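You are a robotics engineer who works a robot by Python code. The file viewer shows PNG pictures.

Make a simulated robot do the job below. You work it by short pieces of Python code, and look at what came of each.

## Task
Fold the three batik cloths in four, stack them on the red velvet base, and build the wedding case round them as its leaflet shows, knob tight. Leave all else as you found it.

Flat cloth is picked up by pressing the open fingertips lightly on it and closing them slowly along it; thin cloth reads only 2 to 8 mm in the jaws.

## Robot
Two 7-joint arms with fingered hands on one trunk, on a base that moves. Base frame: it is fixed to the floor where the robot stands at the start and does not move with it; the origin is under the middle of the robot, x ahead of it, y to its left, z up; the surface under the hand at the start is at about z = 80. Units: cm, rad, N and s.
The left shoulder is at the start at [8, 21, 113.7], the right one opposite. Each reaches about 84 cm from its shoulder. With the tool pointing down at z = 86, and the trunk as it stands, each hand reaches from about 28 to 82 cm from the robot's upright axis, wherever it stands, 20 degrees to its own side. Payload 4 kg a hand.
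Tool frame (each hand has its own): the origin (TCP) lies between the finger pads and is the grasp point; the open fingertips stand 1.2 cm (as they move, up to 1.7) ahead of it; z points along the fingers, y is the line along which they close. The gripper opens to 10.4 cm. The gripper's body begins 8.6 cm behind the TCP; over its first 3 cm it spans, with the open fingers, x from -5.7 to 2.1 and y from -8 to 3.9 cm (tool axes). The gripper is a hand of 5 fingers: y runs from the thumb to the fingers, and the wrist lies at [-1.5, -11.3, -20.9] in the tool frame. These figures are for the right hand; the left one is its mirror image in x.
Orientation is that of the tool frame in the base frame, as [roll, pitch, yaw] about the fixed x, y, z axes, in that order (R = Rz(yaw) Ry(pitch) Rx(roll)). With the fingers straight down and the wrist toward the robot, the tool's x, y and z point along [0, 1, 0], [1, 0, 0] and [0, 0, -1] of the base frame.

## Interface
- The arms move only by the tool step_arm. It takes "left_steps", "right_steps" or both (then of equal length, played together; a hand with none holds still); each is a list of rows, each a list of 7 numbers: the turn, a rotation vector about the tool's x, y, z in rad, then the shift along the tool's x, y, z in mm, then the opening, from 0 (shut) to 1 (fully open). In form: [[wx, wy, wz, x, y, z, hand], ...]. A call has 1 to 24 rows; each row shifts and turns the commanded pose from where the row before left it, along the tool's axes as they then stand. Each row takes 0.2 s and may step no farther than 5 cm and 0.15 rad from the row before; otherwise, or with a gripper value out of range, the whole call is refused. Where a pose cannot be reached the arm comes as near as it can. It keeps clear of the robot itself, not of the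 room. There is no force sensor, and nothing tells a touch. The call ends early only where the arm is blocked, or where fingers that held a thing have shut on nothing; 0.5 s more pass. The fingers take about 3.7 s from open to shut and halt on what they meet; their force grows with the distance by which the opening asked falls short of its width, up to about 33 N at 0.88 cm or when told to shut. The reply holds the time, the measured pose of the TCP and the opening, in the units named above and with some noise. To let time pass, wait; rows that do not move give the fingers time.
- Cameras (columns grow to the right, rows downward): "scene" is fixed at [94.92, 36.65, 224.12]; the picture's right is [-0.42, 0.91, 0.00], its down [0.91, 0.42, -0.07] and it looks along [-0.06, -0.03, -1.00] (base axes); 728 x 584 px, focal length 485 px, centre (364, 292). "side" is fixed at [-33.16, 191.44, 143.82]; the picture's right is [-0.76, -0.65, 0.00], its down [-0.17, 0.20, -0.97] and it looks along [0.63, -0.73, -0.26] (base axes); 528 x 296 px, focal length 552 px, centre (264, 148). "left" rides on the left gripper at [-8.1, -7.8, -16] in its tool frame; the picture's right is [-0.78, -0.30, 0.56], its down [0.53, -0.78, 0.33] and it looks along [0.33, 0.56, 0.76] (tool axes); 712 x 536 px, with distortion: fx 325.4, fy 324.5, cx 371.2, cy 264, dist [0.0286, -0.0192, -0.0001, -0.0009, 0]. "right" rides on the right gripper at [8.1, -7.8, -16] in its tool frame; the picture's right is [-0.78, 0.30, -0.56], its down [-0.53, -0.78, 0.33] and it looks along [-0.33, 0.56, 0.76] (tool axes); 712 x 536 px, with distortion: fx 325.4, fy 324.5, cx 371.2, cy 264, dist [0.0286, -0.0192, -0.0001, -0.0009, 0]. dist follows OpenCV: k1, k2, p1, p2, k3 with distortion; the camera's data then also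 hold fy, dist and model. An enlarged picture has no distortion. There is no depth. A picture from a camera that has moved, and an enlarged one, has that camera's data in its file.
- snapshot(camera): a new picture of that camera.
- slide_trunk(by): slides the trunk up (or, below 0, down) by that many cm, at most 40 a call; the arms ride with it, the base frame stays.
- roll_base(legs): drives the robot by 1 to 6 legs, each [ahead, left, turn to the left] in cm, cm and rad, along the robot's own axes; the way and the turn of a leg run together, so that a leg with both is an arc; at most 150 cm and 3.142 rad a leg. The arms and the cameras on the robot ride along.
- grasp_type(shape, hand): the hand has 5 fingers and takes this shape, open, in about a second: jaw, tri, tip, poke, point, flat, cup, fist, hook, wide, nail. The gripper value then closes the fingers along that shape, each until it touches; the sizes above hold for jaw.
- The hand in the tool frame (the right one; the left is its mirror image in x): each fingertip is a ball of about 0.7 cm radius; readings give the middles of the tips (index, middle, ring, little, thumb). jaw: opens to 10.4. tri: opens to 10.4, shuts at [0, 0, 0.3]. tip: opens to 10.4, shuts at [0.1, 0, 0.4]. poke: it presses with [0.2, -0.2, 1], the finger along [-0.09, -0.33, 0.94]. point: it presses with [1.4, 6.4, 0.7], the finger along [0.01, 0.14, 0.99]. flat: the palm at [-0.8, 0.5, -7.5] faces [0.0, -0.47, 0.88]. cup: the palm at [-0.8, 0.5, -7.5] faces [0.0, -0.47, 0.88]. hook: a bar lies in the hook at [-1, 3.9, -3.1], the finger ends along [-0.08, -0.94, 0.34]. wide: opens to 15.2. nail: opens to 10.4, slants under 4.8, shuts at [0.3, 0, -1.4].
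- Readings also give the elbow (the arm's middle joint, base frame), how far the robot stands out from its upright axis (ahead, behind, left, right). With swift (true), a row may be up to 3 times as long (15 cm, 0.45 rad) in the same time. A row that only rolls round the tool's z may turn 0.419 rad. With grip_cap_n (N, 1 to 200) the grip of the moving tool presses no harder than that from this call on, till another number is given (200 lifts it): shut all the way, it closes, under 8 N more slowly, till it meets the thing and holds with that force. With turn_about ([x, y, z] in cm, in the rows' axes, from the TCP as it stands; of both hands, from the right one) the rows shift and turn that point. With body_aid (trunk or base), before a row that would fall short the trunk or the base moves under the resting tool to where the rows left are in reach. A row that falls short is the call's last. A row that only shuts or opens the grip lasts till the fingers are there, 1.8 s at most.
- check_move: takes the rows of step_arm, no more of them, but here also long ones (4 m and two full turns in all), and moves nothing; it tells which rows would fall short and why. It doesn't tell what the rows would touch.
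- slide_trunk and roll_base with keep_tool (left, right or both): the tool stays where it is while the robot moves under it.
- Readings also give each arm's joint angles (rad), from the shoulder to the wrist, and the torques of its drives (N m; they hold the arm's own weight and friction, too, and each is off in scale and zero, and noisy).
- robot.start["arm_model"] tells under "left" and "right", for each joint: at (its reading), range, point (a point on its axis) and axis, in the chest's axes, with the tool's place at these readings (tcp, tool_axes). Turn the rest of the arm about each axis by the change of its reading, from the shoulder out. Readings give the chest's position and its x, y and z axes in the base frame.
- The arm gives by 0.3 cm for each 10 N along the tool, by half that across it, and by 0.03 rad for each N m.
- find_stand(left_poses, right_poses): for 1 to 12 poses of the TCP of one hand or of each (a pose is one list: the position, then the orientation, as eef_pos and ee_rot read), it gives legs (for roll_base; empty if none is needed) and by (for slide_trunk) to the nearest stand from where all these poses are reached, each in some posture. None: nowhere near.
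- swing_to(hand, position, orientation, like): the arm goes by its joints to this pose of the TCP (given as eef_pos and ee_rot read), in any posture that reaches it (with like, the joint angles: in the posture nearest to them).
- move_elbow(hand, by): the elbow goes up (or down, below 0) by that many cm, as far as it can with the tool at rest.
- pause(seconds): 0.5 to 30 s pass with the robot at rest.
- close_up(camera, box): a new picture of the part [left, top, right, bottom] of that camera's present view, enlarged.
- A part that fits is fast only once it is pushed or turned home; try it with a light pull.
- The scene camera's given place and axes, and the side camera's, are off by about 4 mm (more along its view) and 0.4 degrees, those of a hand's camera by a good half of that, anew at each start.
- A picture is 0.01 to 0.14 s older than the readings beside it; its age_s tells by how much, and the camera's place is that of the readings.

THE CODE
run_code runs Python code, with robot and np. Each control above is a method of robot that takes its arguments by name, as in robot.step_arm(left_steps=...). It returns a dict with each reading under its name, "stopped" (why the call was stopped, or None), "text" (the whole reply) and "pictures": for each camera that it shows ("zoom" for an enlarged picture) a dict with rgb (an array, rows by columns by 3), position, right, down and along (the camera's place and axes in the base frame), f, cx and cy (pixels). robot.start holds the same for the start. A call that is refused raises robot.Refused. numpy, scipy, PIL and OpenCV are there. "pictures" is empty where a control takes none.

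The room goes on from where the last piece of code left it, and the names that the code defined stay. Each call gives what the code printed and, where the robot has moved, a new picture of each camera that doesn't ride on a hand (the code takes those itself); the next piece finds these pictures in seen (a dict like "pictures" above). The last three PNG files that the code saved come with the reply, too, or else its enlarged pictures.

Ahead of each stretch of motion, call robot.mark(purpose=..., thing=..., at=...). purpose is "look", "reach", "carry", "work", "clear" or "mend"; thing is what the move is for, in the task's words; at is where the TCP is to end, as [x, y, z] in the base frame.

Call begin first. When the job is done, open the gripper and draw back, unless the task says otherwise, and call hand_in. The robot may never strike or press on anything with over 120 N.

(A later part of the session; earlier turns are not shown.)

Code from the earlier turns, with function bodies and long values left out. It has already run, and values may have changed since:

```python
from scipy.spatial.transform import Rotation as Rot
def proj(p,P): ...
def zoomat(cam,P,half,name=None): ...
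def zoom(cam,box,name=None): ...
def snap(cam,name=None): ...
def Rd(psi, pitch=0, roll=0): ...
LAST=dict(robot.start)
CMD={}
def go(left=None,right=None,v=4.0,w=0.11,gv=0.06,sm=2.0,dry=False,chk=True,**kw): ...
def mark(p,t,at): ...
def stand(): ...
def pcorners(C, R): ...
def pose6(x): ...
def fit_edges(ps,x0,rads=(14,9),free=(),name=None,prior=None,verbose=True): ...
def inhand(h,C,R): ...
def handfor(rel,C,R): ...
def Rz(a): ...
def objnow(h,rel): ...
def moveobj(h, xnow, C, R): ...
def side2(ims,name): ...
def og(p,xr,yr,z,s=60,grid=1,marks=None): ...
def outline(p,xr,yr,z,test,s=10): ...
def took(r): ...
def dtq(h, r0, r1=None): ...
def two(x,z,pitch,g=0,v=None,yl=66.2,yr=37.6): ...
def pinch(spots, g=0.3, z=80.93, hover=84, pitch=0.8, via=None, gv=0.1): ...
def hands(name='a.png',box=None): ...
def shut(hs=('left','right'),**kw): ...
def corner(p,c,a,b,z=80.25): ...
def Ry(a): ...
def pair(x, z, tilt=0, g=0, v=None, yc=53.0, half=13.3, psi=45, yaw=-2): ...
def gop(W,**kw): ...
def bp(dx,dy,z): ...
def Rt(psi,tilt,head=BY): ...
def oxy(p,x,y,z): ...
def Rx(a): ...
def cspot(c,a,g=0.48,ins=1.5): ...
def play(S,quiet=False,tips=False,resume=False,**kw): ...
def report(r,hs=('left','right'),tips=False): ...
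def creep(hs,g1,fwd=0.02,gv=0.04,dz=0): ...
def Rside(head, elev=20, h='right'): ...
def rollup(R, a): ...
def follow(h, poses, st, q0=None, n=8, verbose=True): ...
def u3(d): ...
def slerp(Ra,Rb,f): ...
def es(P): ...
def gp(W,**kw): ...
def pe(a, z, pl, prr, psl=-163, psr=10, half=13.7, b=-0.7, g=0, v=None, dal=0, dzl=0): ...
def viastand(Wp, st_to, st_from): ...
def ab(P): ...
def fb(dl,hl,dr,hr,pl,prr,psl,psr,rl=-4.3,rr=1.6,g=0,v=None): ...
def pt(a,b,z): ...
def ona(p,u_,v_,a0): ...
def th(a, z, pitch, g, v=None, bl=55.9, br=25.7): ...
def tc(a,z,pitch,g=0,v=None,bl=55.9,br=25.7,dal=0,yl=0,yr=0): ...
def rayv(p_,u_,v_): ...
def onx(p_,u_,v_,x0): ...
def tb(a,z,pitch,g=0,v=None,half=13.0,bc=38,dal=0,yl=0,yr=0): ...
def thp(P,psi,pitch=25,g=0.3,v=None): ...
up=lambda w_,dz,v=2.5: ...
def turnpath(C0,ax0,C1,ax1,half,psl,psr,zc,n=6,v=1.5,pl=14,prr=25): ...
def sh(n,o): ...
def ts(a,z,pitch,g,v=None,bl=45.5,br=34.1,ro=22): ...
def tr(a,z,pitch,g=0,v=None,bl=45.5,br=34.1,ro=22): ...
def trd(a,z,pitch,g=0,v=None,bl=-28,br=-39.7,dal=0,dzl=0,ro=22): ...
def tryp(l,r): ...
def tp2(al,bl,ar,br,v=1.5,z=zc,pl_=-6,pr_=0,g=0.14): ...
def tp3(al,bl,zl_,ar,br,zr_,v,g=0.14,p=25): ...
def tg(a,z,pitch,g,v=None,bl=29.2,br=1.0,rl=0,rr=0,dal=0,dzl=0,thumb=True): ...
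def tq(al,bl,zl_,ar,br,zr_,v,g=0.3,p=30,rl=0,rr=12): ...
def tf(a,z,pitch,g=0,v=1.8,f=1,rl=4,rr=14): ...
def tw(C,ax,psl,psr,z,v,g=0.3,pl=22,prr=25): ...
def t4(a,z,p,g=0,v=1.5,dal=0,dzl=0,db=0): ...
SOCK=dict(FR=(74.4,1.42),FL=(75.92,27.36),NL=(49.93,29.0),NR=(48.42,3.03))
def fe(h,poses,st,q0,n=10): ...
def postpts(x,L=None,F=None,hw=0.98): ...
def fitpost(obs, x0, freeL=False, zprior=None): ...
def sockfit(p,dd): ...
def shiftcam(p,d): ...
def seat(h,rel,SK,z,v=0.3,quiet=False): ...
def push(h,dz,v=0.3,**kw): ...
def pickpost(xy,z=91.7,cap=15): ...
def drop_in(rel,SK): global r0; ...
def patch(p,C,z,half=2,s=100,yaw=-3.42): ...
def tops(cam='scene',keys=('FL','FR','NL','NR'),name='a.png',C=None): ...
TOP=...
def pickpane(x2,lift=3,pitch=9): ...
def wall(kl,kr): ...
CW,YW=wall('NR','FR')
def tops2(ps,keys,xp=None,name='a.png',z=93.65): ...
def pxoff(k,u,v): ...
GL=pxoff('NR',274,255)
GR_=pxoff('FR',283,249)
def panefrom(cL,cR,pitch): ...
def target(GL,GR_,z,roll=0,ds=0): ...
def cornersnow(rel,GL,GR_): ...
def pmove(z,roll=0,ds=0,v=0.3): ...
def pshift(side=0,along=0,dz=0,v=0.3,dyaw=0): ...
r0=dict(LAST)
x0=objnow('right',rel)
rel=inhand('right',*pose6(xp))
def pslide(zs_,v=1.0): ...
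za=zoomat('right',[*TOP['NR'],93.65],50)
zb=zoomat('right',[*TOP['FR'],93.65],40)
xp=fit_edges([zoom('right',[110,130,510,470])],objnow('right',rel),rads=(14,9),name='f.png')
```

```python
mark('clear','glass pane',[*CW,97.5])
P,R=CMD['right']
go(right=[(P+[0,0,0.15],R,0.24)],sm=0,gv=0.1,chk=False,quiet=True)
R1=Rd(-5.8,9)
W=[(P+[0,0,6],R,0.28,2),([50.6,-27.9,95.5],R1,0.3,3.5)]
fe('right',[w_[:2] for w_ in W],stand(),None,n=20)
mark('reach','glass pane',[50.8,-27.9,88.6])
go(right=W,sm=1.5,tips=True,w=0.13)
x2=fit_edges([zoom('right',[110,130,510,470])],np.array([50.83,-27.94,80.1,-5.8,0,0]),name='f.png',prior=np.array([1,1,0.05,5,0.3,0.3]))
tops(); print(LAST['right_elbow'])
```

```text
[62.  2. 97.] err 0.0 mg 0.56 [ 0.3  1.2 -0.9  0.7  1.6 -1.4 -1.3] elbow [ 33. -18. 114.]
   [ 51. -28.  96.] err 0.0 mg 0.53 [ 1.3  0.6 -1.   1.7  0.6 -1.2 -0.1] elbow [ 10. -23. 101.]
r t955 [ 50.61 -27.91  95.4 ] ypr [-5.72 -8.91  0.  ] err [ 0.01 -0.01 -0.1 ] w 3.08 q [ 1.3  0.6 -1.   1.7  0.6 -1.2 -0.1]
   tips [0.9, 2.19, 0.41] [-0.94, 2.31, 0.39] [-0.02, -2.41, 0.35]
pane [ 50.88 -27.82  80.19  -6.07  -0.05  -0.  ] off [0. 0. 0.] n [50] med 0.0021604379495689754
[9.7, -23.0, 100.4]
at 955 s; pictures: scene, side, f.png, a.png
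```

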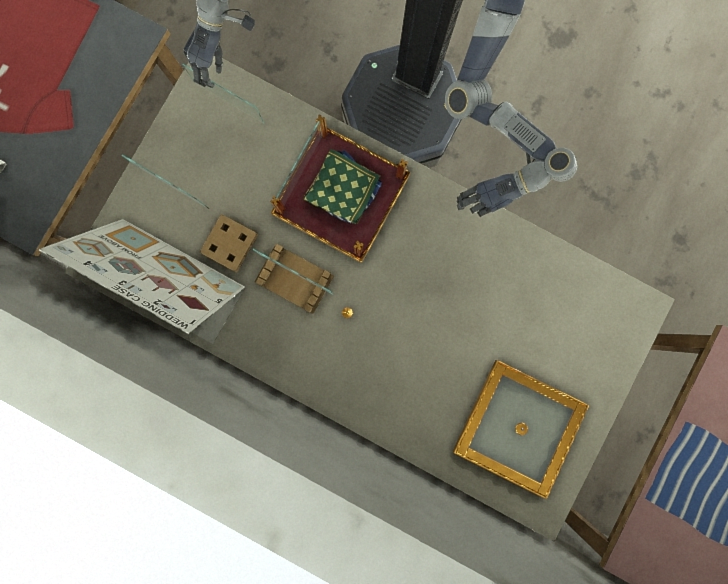

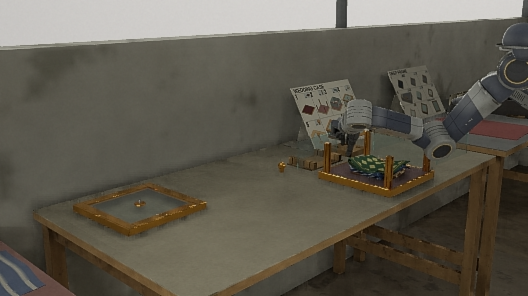

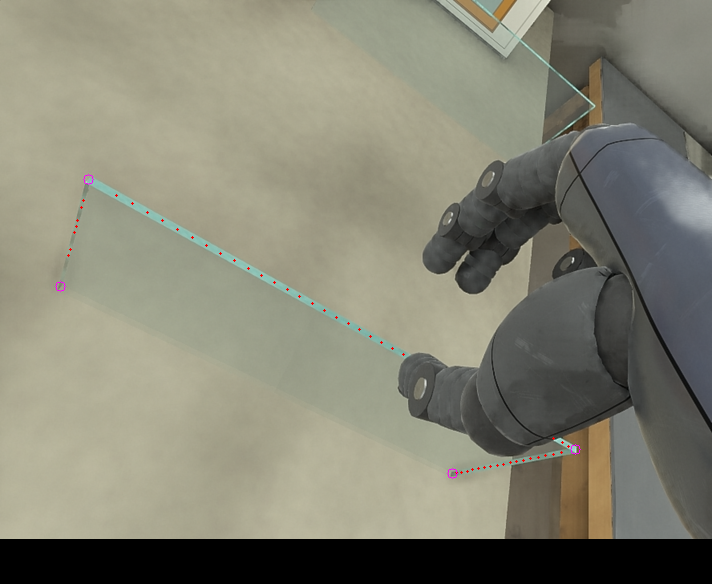

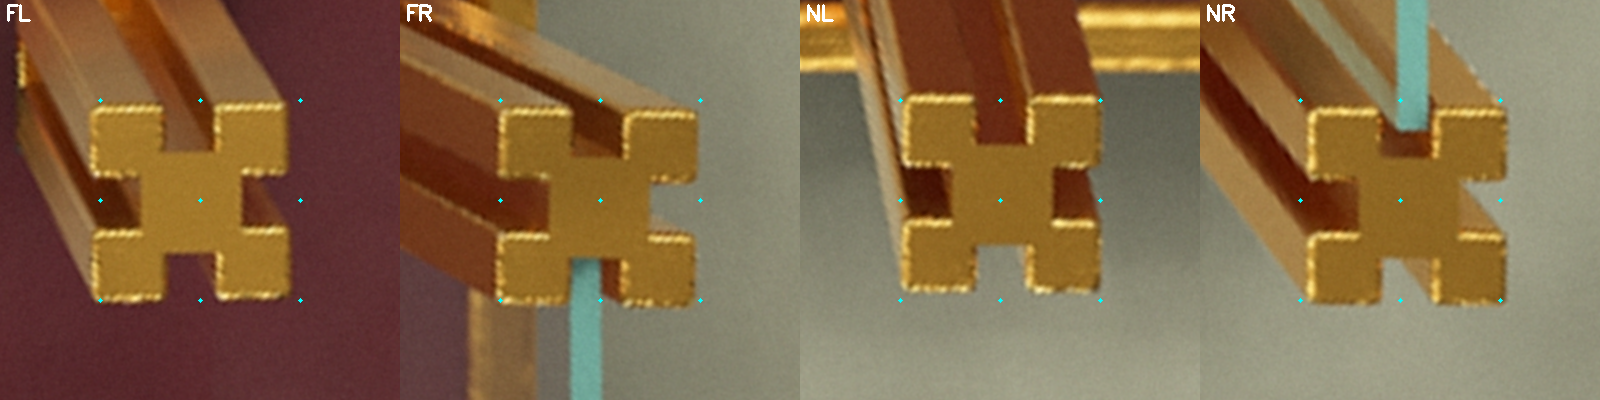

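```python
x2[2]=80.15
pickpane(x2,3)
xp=fit_edges([zoom('right',[110,130,510,470])],np.r_[x2[:2],83.1,x2[3],0,0],rads=(25,14,9),name='f.png')
rel=inhand('right',*pose6(xp)); print(rel[0],Rot.from_matrix(rel[1]).as_euler('ZYX',degrees=True))
TOP['NR']=np.array(SOCK['NR'])+(Rz(-3.42)@[-.07,-.07,0])[:2]; TOP['FR']=np.array(SOCK['FR'])+(Rz(-3.42)@[-.07,.02,0])[:2]
CW,YW=wall('NL','NR'); print(CW,YW)
W=[handfor(rel,[50.8,-27,93],Rz(-5))+(None,2.5),handfor(rel,[50.3,-20,96],Rz(-4))+(None,2.5),handfor(rel,[*CW,96],Rz(YW))+(None,3.5),handfor(rel,[*CW,94.3],Rz(YW))+(None,0.8)]
print(go(right=W,dry=True)); fe('right',[w_[:2] for w_ in W]+[handfor(rel,[*CW,82.6],Rz(YW))],stand(),None)
```

```text
r t957 [ 50.94 -27.76  88.62] ypr [-6.18 -8.91  0.  ] err [ 0.02  0.06 -0.04] w 2.28 q [ 1.4  0.4 -1.   1.6  0.6 -1.  -0.2]
   tips [0.89, 1.78, 0.43] [-0.87, 1.81, 0.39] [-0.05, -1.79, 0.32]
r t958 [ 50.92 -27.81  88.57] ypr [-6.18 -8.91  0.  ] err [ 0.    0.01 -0.09] w 0.16 q [ 1.4  0.4 -1.   1.6  0.6 -1.  -0.2]
   tips [0.82, 0.61, 0.29] [-1.28, 0.3, 0.3] [0.0, -0.82, 0.21]
r t960 [ 50.91 -27.78  91.6 ] ypr [-6.18 -8.91  0.  ] err [-0.01  0.04 -0.06] w 0.0 q [ 1.3  0.5 -1.   1.7  0.6 -1.1 -0.2]
   tips [0.97, 0.56, 0.23] [-0.83, 0.42, 0.33] [0.11, -0.67, 0.21]
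pane [ 51.19 -27.49  83.27 -12.93  -1.72   2.18] off [0. 0. 0.] n [90] med 0.004193371568633937
[ 0.32 -1.05  8.26] [  96.81   -7.13 -178.87]
[49.17 15.97] -3.635596169921314
22 rows every row is in reach
right fingertips at the last pose, as now bent (base frame): [[49.8, 16.8, 102.3], [49.7, 15.1, 102.3], [48.1, 13.6, 109.1], [48.1, 12.4, 109.7], [48.6, 16.0, 102.3]]
True
   [ 51. -27. 101.] err 0.0 mg 0.62 [ 1.3  0.8 -0.9  1.7  0.8 -1.4 -0.1] elbow [ 12. -27. 104.]
   [ 50. -20. 104.] err 0.0 mg 0.54 [ 1.2  0.8 -1.   1.9  0.7 -1.5  0.1] elbow [ 14. -27. 104.]
   [ 49.  16. 104.] err 0.0 mg 0.21 [ 0.   1.  -1.1  1.8  0.2 -1.8  1. ] elbow [ 32. -11. 109.]
   [ 49.  16. 103.] err 0.0 mg 0.25 [ 0.1  0.9 -1.1  1.8  0.2 -1.8  1. ] elbow [ 32. -12. 108.]
   [49. 16. 91.] err 0.0 mg 0.54 [ 0.2  0.7 -1.3  1.6 -0.  -1.5  1.1] elbow [ 27. -13. 103.]
at 960 s; pictures: scene, side, f.png
```

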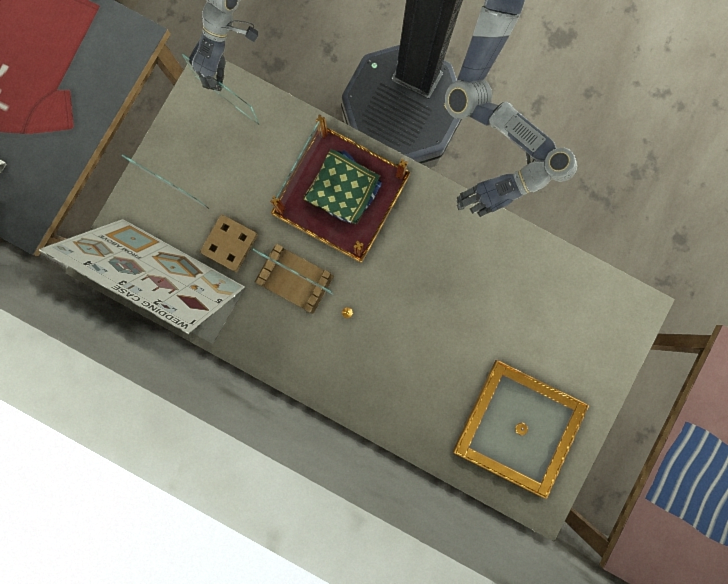

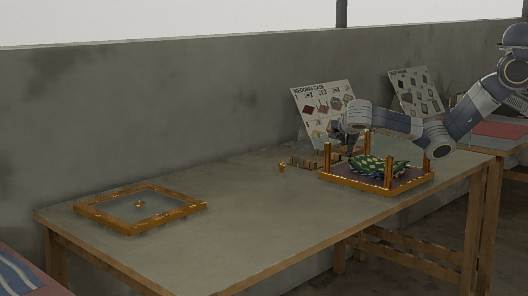

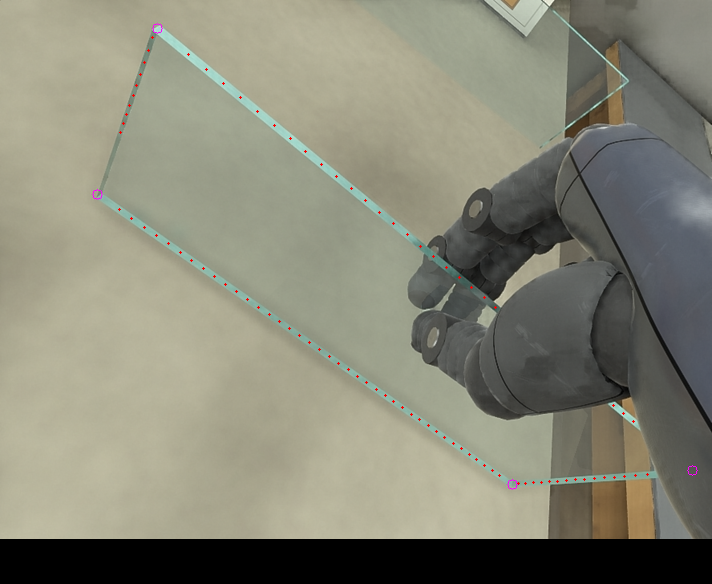

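```python
mark('carry','glass pane',[*CW,91])
go(right=W,sm=1.5,tips=True)
xp=fit_edges([zoom('right',[110,130,510,470])],objnow('right',rel),rads=(25,14,9),name='f.png')
KL,KR='NL','NR'
za=zoomat('right',[*TOP[KL],93.65],40); zb=zoomat('right',[*TOP[KR],93.65],30); tops2([za,zb],[KL,KR],xp)
```

```text
r t965 [ 49.27  15.96 102.56] ypr [ 3.13 -6.9  -2.08] err [ 0.06  0.02 -0.08] w 0.04 q [ 0.1  0.9 -1.1  1.8  0.2 -1.8  1. ]
   tips [0.91, 0.51, 0.37] [-0.86, 0.51, 0.35] [-0.13, -0.7, 0.23]
pane [49.03 15.68 94.19  4.1   1.44 -0.78] off [0. 0. 0.] n [84] med 0.008386926466011574
NL corner z 94.02 rel to TOP (a,b) [-1.8  -1.04]
NR corner z 94.36 rel to TOP (a,b) [1.55 0.44]
at 965 s; pictures: scene, side, f.png, a.png
```

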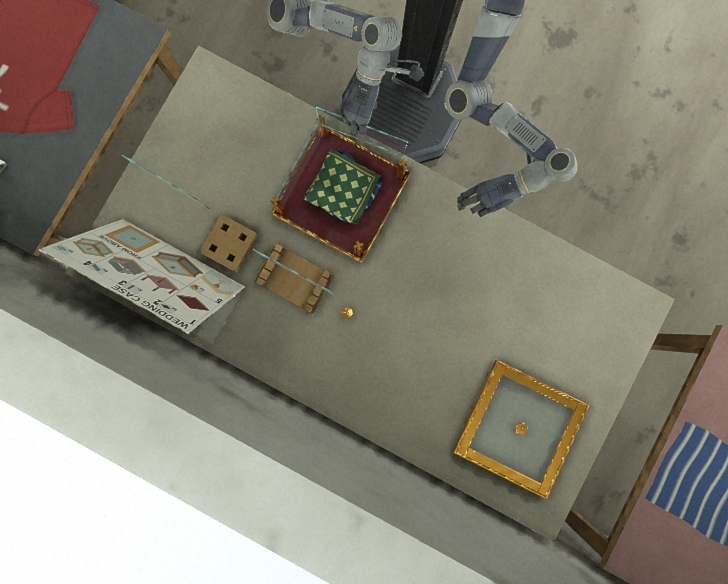

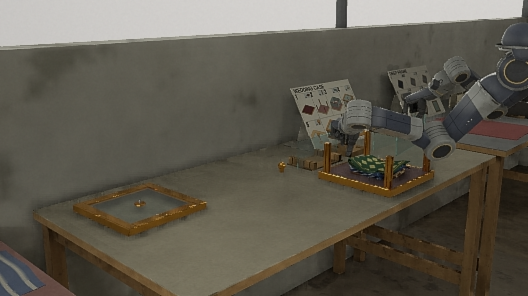

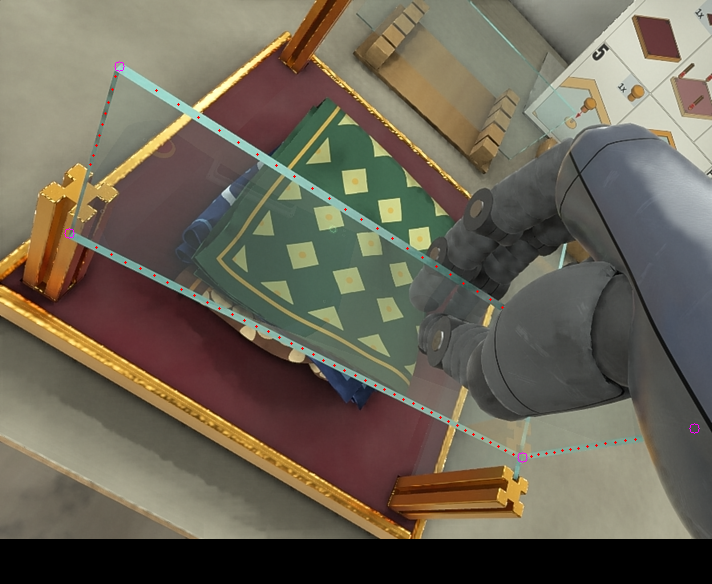

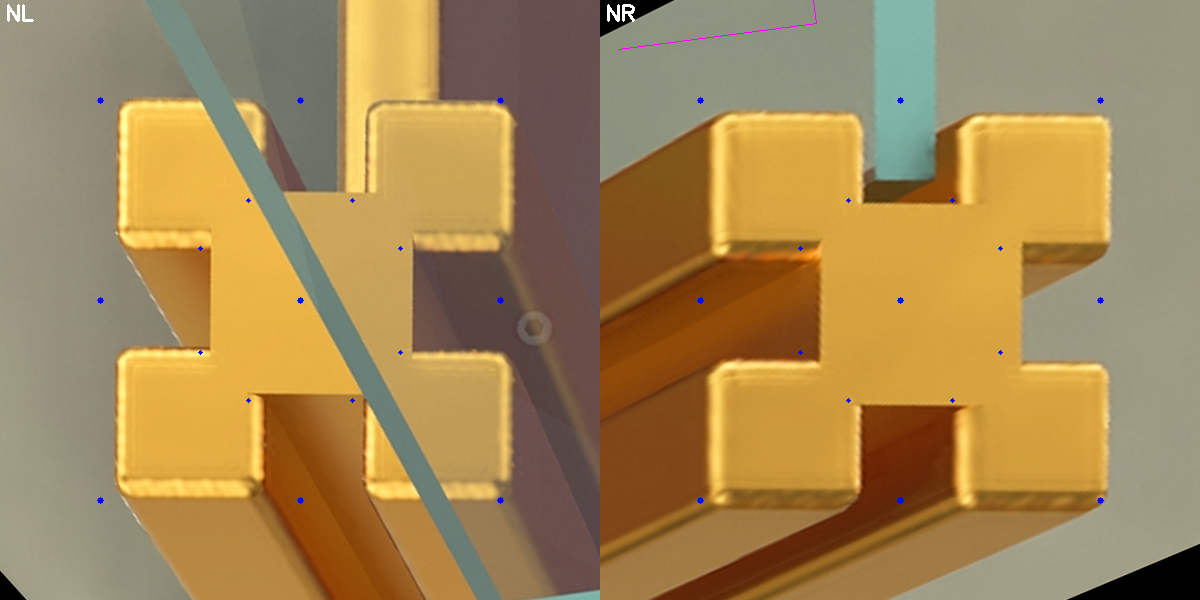

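```python
xp=fit_edges([zoom('right',[110,130,510,470])],xp,name='f.png',rads=(14,9))
rel=inhand('right',*pose6(xp))
GL=pxoff('NL',312,293); GR_=pxoff('NR',321,304); print(GL,GR_,np.linalg.norm(GL-GR_))
pmove(94.4,0,0,v=0.5)
xp=fit_edges([zoom('right',[110,130,510,470])],np.r_[objnow('right',rel)],name='f.png',rads=(25,14,9))
rel=inhand('right',*pose6(xp)); cornersnow(rel,GL,GR_)
za=zoomat('right',[*TOP[KL],93.65],40); zb=zoomat('right',[*TOP[KR],93.65],30); tops2([za,zb],[KL,KR],xp)
```

```text
pane [49.03 15.68 94.2   4.12  1.41 -0.76] off [0. 0. 0.] n [85] med 0.007231488167841818
[50.03 28.91] [48.32  2.86] 26.109276638430934
  L (side, gap, z) [-0.02  0.13 94.41]  R [ 0.09  0.18 94.46] zerr -0.04
pane [49.2  15.94 94.45 -3.41 -0.17  0.08] off [0. 0. 0.] n [86] med 0.006206210055962433
  L (side, gap, z) [-0.05  0.1  94.46]  R [ 0.1   0.21 94.43] zerr -0.04
NL corner z 94.46 rel to TOP (a,b) [-0.02 -0.66]
NR corner z 94.43 rel to TOP (a,b) [0.08 0.6 ]
at 966 s; pictures: scene, side, f.png, a.png
```

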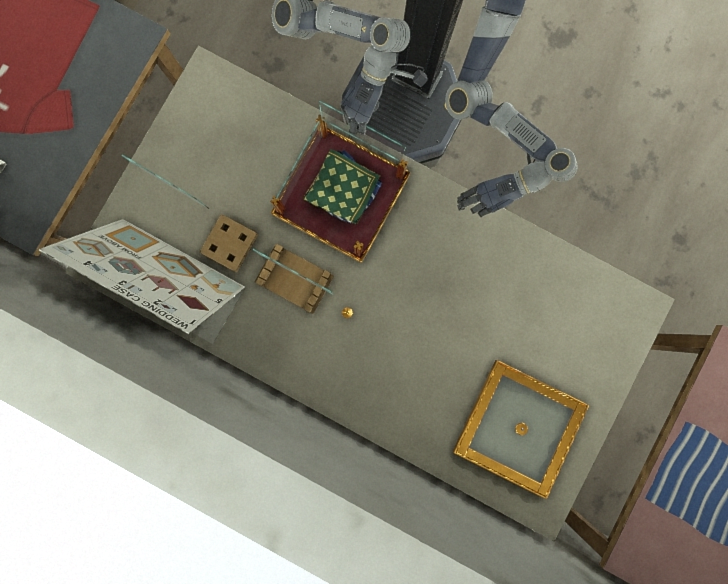

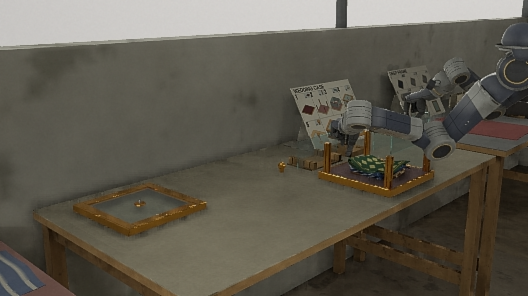

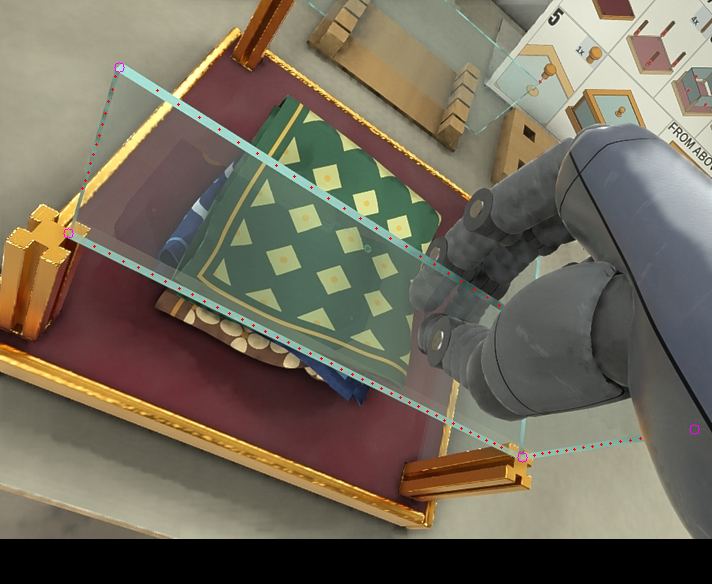

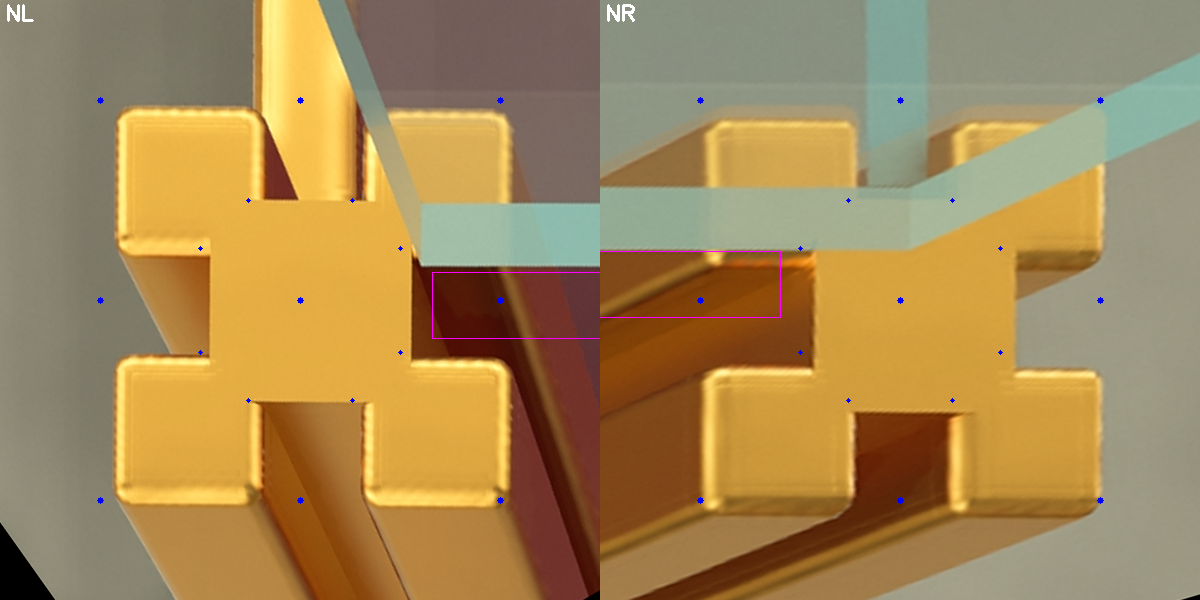

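```python
mark('carry','glass pane',[49.2,16,91])
GL=pxoff('NL',312,302); GR_=pxoff('NR',316,312); print(GL,GR_,np.linalg.norm(GL-GR_))
o=pmove(94.1,-1.2,-0.12)
if abs(o[0,0])>0.05: o=pshift(side=-o[0,0])
xp=fit_edges([zoom('right',[110,130,510,470])],np.r_[objnow('right',rel)],name='f.png',rads=(14,9))
rel=inhand('right',*pose6(xp)); cornersnow(rel,GL,GR_)
za=zoomat('right',[*TOP[KL],93.65],40); zb=zoomat('right',[*TOP[KR],93.65],30); tops2([za,zb],[KL,KR],xp)
```

```text
[49.99 28.92] [48.28  2.89] 26.084248205307087
  L (side, gap, z) [ 0.02  0.32 93.85]  R [-0.08 -0.03 94.33] zerr -0.05
pane [49.15 15.78 94.09 -4.46 -0.24 -0.83] off [0. 0. 0.] n [85] med 0.004853822586767709
  L (side, gap, z) [ 0.18  0.26 93.91]  R [-0.13  0.03 94.26] zerr -0.05
NL corner z 93.91 rel to TOP (a,b) [ 0.17 -0.82]
NR corner z 94.26 rel to TOP (a,b) [-0.19  0.45]
at 967 s; pictures: scene, side, f.png, a.png
```

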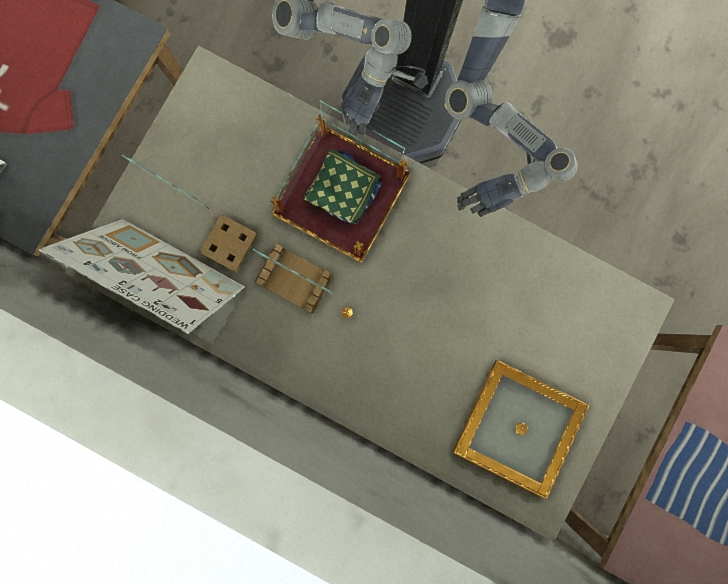

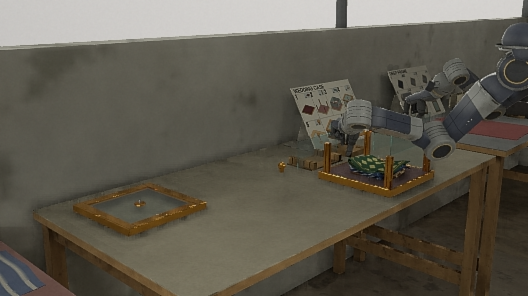

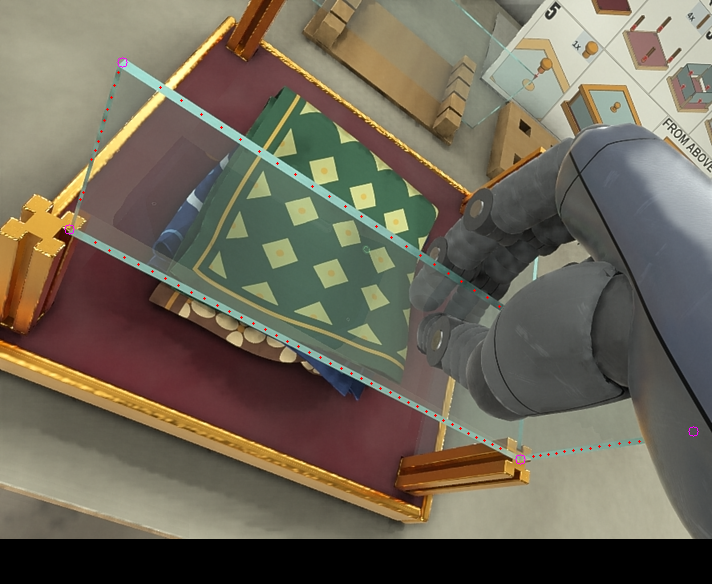

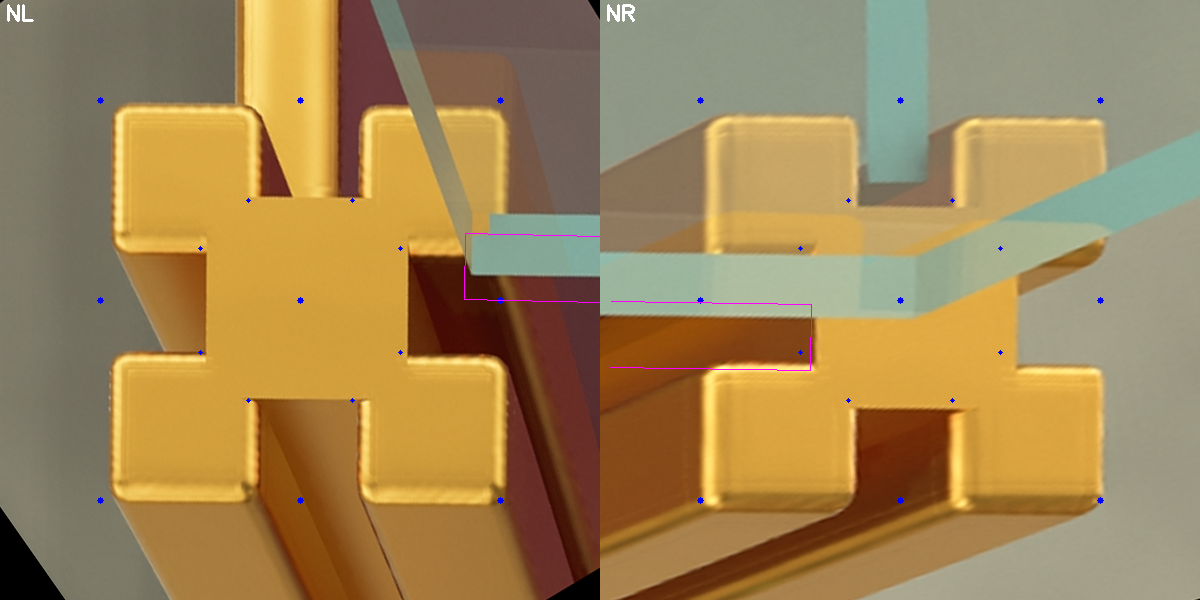

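```python
K=pcorners(*pose6(xp))
z1=zoomat('right',K['BL'],22,'a.png')
snap('left'); z2=zoomat('left',K['BL'],40,'b.png')
print(z1['position'],z2['position'])
for z_ in (z1,z2): print(proj(z_,K['BL']),proj(z_,np.r_[GL,93.65]), z_['rgb'].shape)
```

```text
[ 39.96  25.62 116.89] [ 39.06  53.31 111.  ]
[357.2  270.28] [127.81 232.6 ] (539, 712, 3)
[358.94 270.6 ] [359.92 347.31] (539, 712, 3)
at 967 s; pictures: a.png, b.png
```

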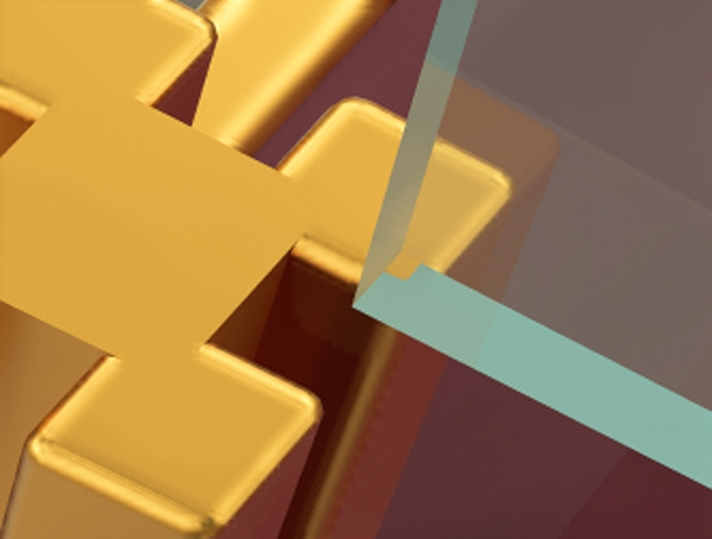

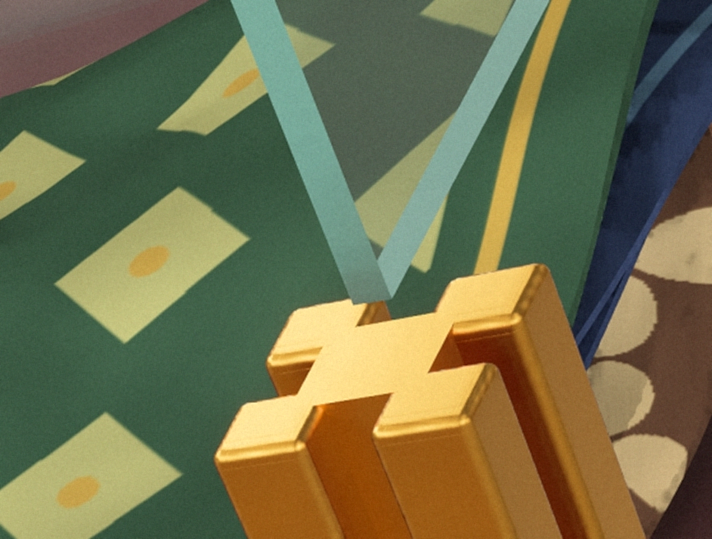

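```python
ZT=93.91
cam=za['position']; sc=(cam[2]-ZT)/(cam[2]-93.65)
GL=cam[:2]+(pxoff('NL',308,299)-cam[:2])*sc; GR_=cam[:2]+(pxoff('NR',317,308)-cam[:2])*sc
print(GL,GR_,np.linalg.norm(GL-GR_)); o=cornersnow(rel,GL,GR_)
P1,R1=moveobj('right',objnow('right',rel),*target(GL,GR_,ZT+0.4,-0.85,0.0))
P,R=CMD['right']
go(right=[(P+[0,0,0.22],R,None,0.3),(P1,R1,None,0.3)],sm=0,chk=False,quiet=True)
xp=fit_edges([zoom('right',[110,130,510,470])],np.r_[objnow('right',rel)],name='f.png',rads=(14,9))
rel=inhand('right',*pose6(xp)); cornersnow(rel,GL,GR_)
za=zoomat('right',[*TOP[KL],93.65],40); zb=zoomat('right',[*TOP[KR],93.65],30); tops2([za,zb],[KL,KR],xp,z=ZT)
z2=zoomat('left',K['BL'],40,'b.png')
```

```text
[49.89 28.9 ] [48.21  3.14] 25.81705956751194
  L (side, gap, z) [ 0.28  0.24 93.91]  R [-0.04 -0.22 94.26] zerr -0.05
pane [49.2  15.92 94.36 -6.73 -1.4  -1.6 ] off [0. 0. 0.] n [88] med 0.0053319482874944965
  L (side, gap, z) [ 0.81  0.12 94.01]  R [-0.5  -0.06 94.7 ] zerr -0.02
NL corner z 94.01 rel to TOP (a,b) [ 0.7  -0.71]
NR corner z 94.7 rel to TOP (a,b) [-0.65  0.61]
at 968 s; pictures: scene, side, f.png, a.png, b.png
```

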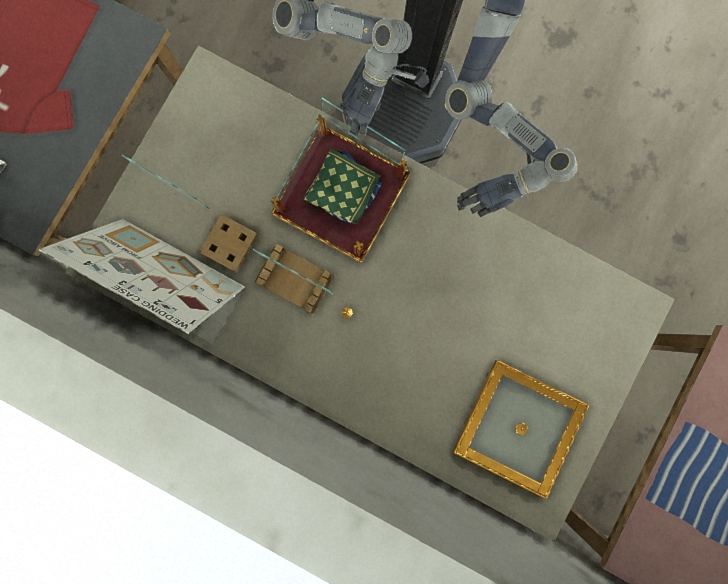

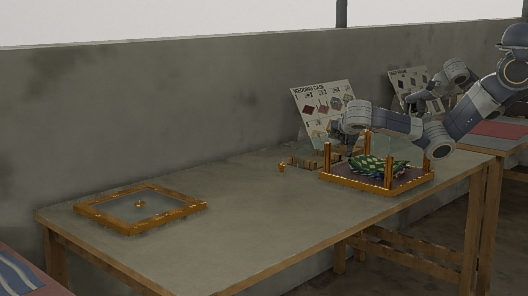

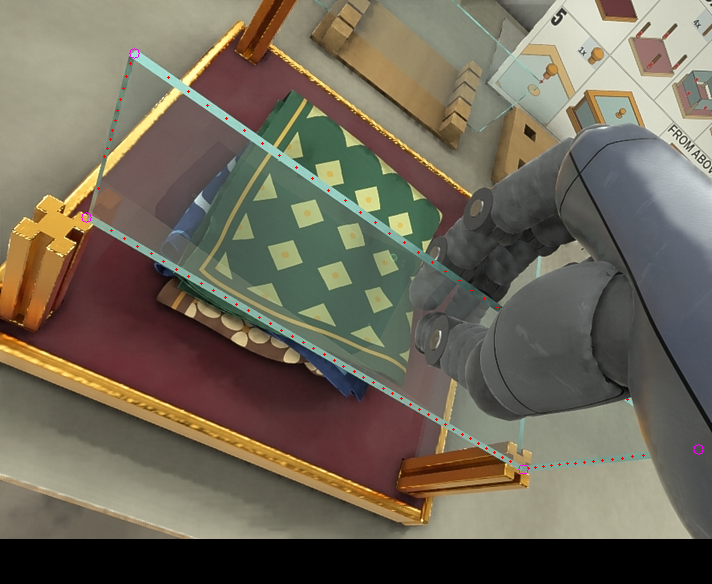

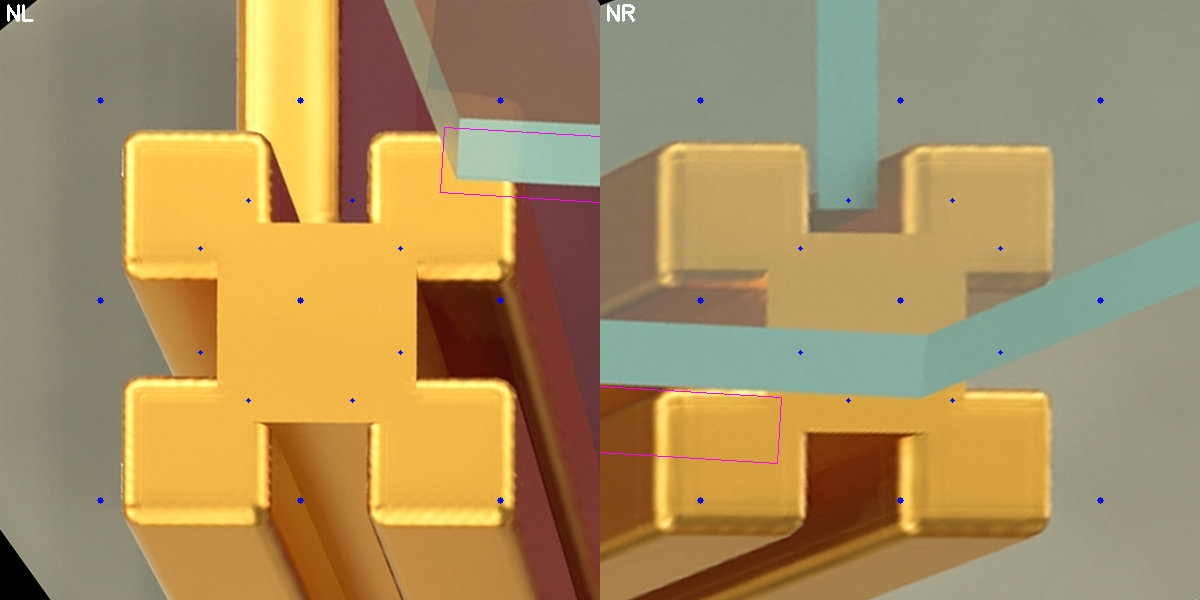

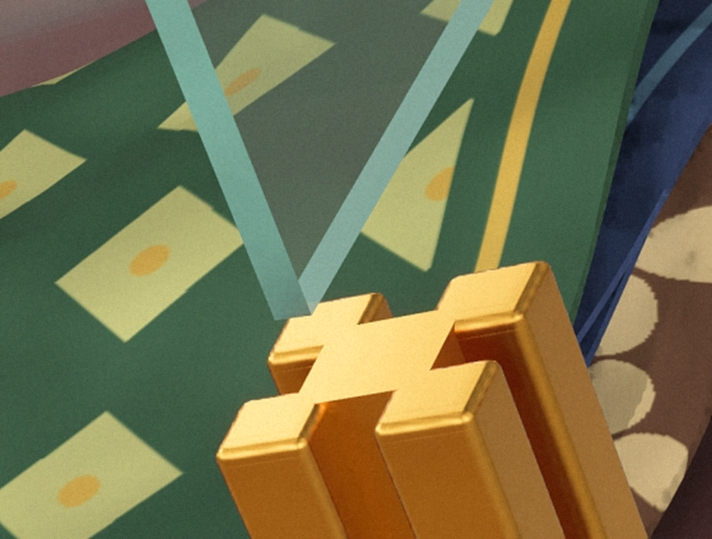

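```python
def refit(show=True,rads=(25,14,9)):
    global xp,rel,za,zb
    xp=fit_edges([zoom('right',[110,130,510,470])],np.r_[objnow('right',rel)],name='f.png' if show>1 else None,rads=rads)
    rel=inhand('right',*pose6(xp)); o=cornersnow(rel,GL,GR_)
    if show:
        snap('right'); za=zoomat('right',[*TOP[KL],93.65],40); zb=zoomat('right',[*TOP[KR],93.65],30); tops2([za,zb],[KL,KR],xp,z=ZT)
    return o
GL=pxoff('NL',317,323); GR_=pxoff('NR',267,333); print(GL,GR_,np.linalg.norm(GL-GR_))
pmove(ZT+0.5,-1.3,0.0); o=refit()
```

```text
[49.88 28.9 ] [48.19  3.14] 25.814252601364537
  L (side, gap, z) [-0.11 -0.04 94.01]  R [-0.04  0.06 94.56] zerr -0.14
pane [49.   16.06 94.26 -4.11 -0.05 -1.57] off [0. 0. 0.] n [89] med 0.007287032687236902
  L (side, gap, z) [ 0.04 -0.02 93.92]  R [-0.12  0.05 94.6 ] zerr -0.14
NL corner z 93.92 rel to TOP (a,b) [-0.08 -0.56]
NR corner z 94.6 rel to TOP (a,b) [-0.28  0.71]
at 969 s; pictures: scene, side, a.png
```

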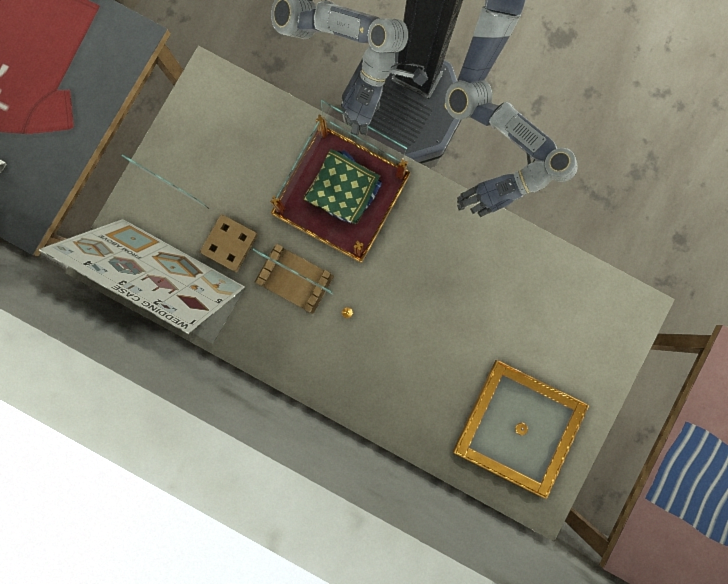

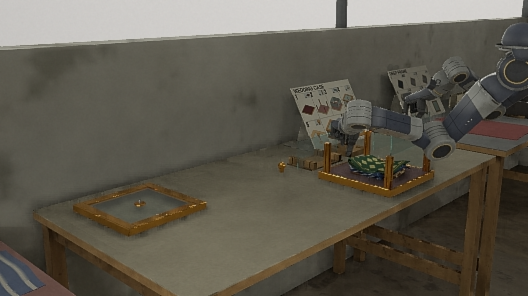

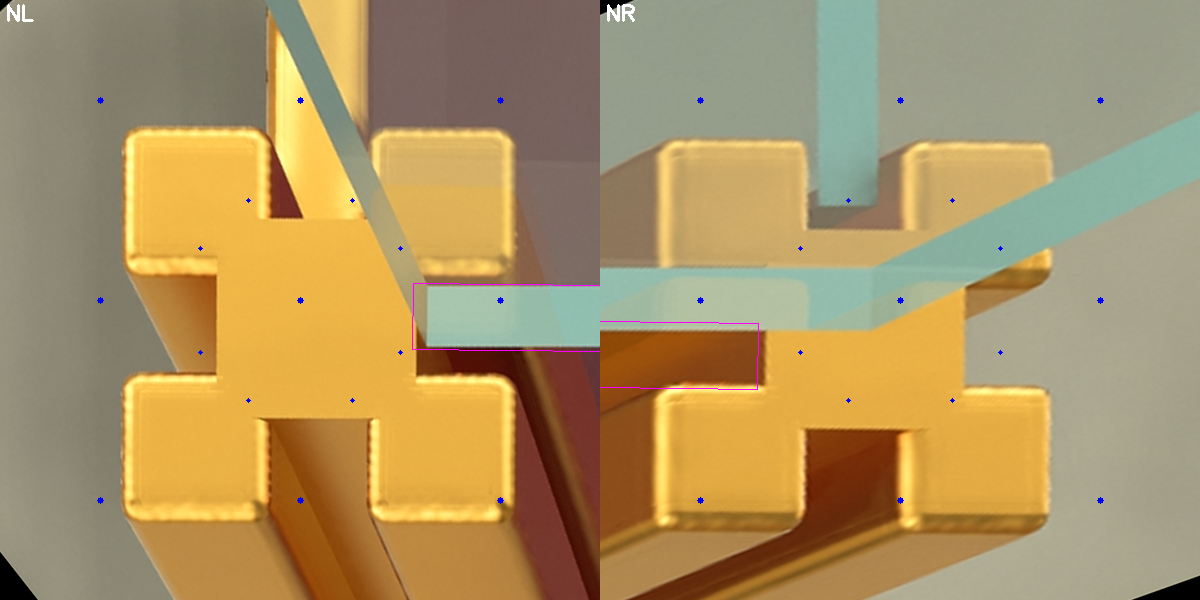

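```python
r0=dict(LAST); pshift(dz=-0.4,along=-0.03); o=refit()
```

```text
L (side, gap, z) [ 0.13  0.08 93.56]  R [-0.08 -0.06 94.24] zerr -0.10
pane [49.06 15.94 93.9  -4.15 -0.09 -1.51] off [0. 0. 0.] n [88] med 0.006675447406306877
  L (side, gap, z) [ 0.12  0.09 93.57]  R [-0.05 -0.06 94.23] zerr -0.10
NL corner z 93.57 rel to TOP (a,b) [ 0.   -0.67]
NR corner z 94.23 rel to TOP (a,b) [-0.22  0.6 ]
at 970 s; pictures: scene, side, a.png
```

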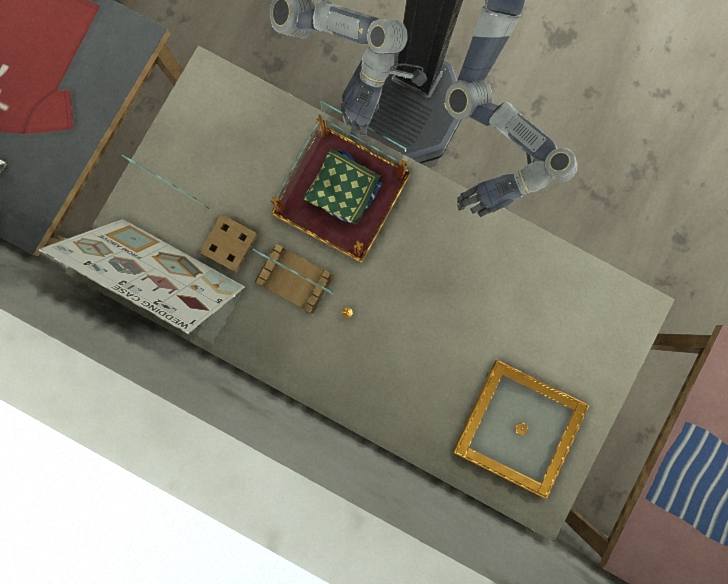

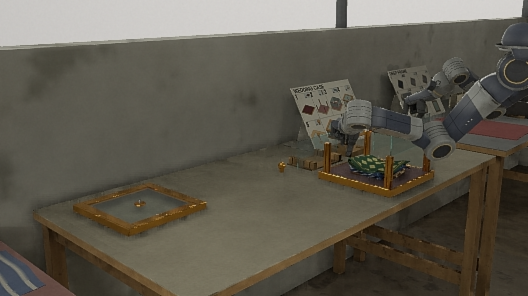

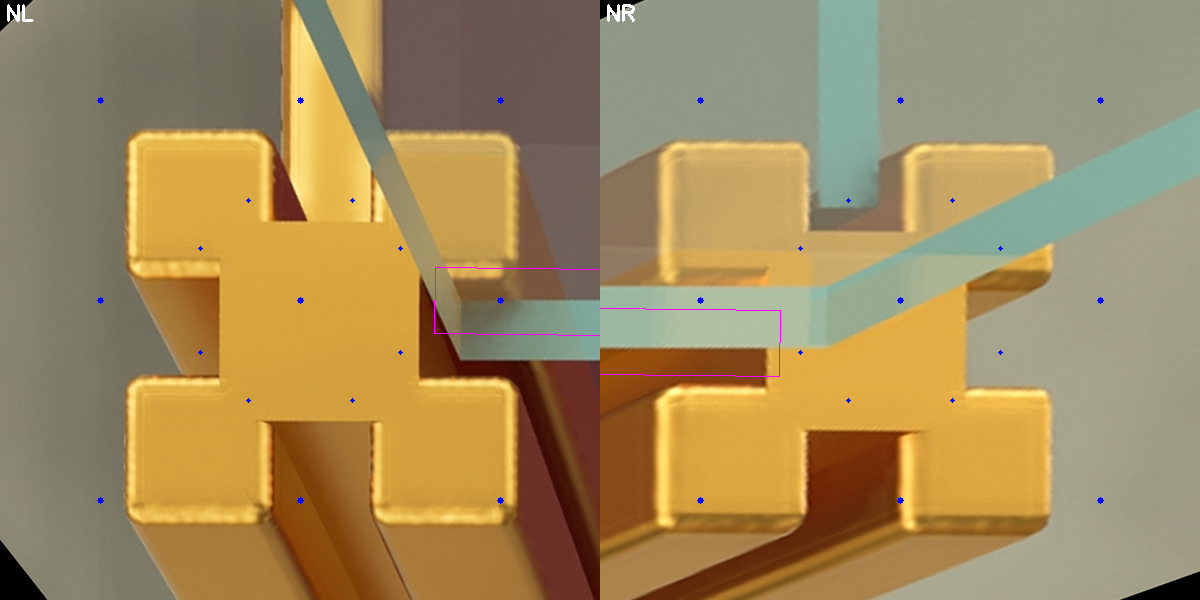

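```python
o=pshift(along=0.19,dz=-0.08)
o=refit(show=False,rads=(14,9))
if abs(o[1,0])<0.1 and o[1,1]>0.02:
    r0=dict(LAST); pshift(dz=-0.6); print(dtq('right',r0))
o=refit()
```

```text
L (side, gap, z) [ 0.13 -0.13 93.48]  R [-0.05  0.16 94.14] zerr -0.11
pane [49.08 16.15 93.82 -4.17 -0.09 -1.68] off [0. 0. 0.] n [90] med 0.006729858017659281
  L (side, gap, z) [ 0.13 -0.12 93.46]  R [-0.05  0.14 94.18] zerr -0.11
  L (side, gap, z) [ 0.14 -0.08 92.86]  R [-0.05  0.11 93.64] zerr -0.08
[ 0.37 -0.01 -1.67]
pane [49.1  16.11 93.25 -4.12 -0.12 -1.71] off [0. 0. 0.] n [88] med 0.00791009992024922
  L (side, gap, z) [ 0.14 -0.08 92.88]  R [-0.02  0.11 93.61] zerr -0.08
NL corner z 92.88 rel to TOP (a,b) [ 0.02 -0.5 ]
NR corner z 93.61 rel to TOP (a,b) [-0.19  0.77]
at 972 s; pictures: scene, side, a.png
```

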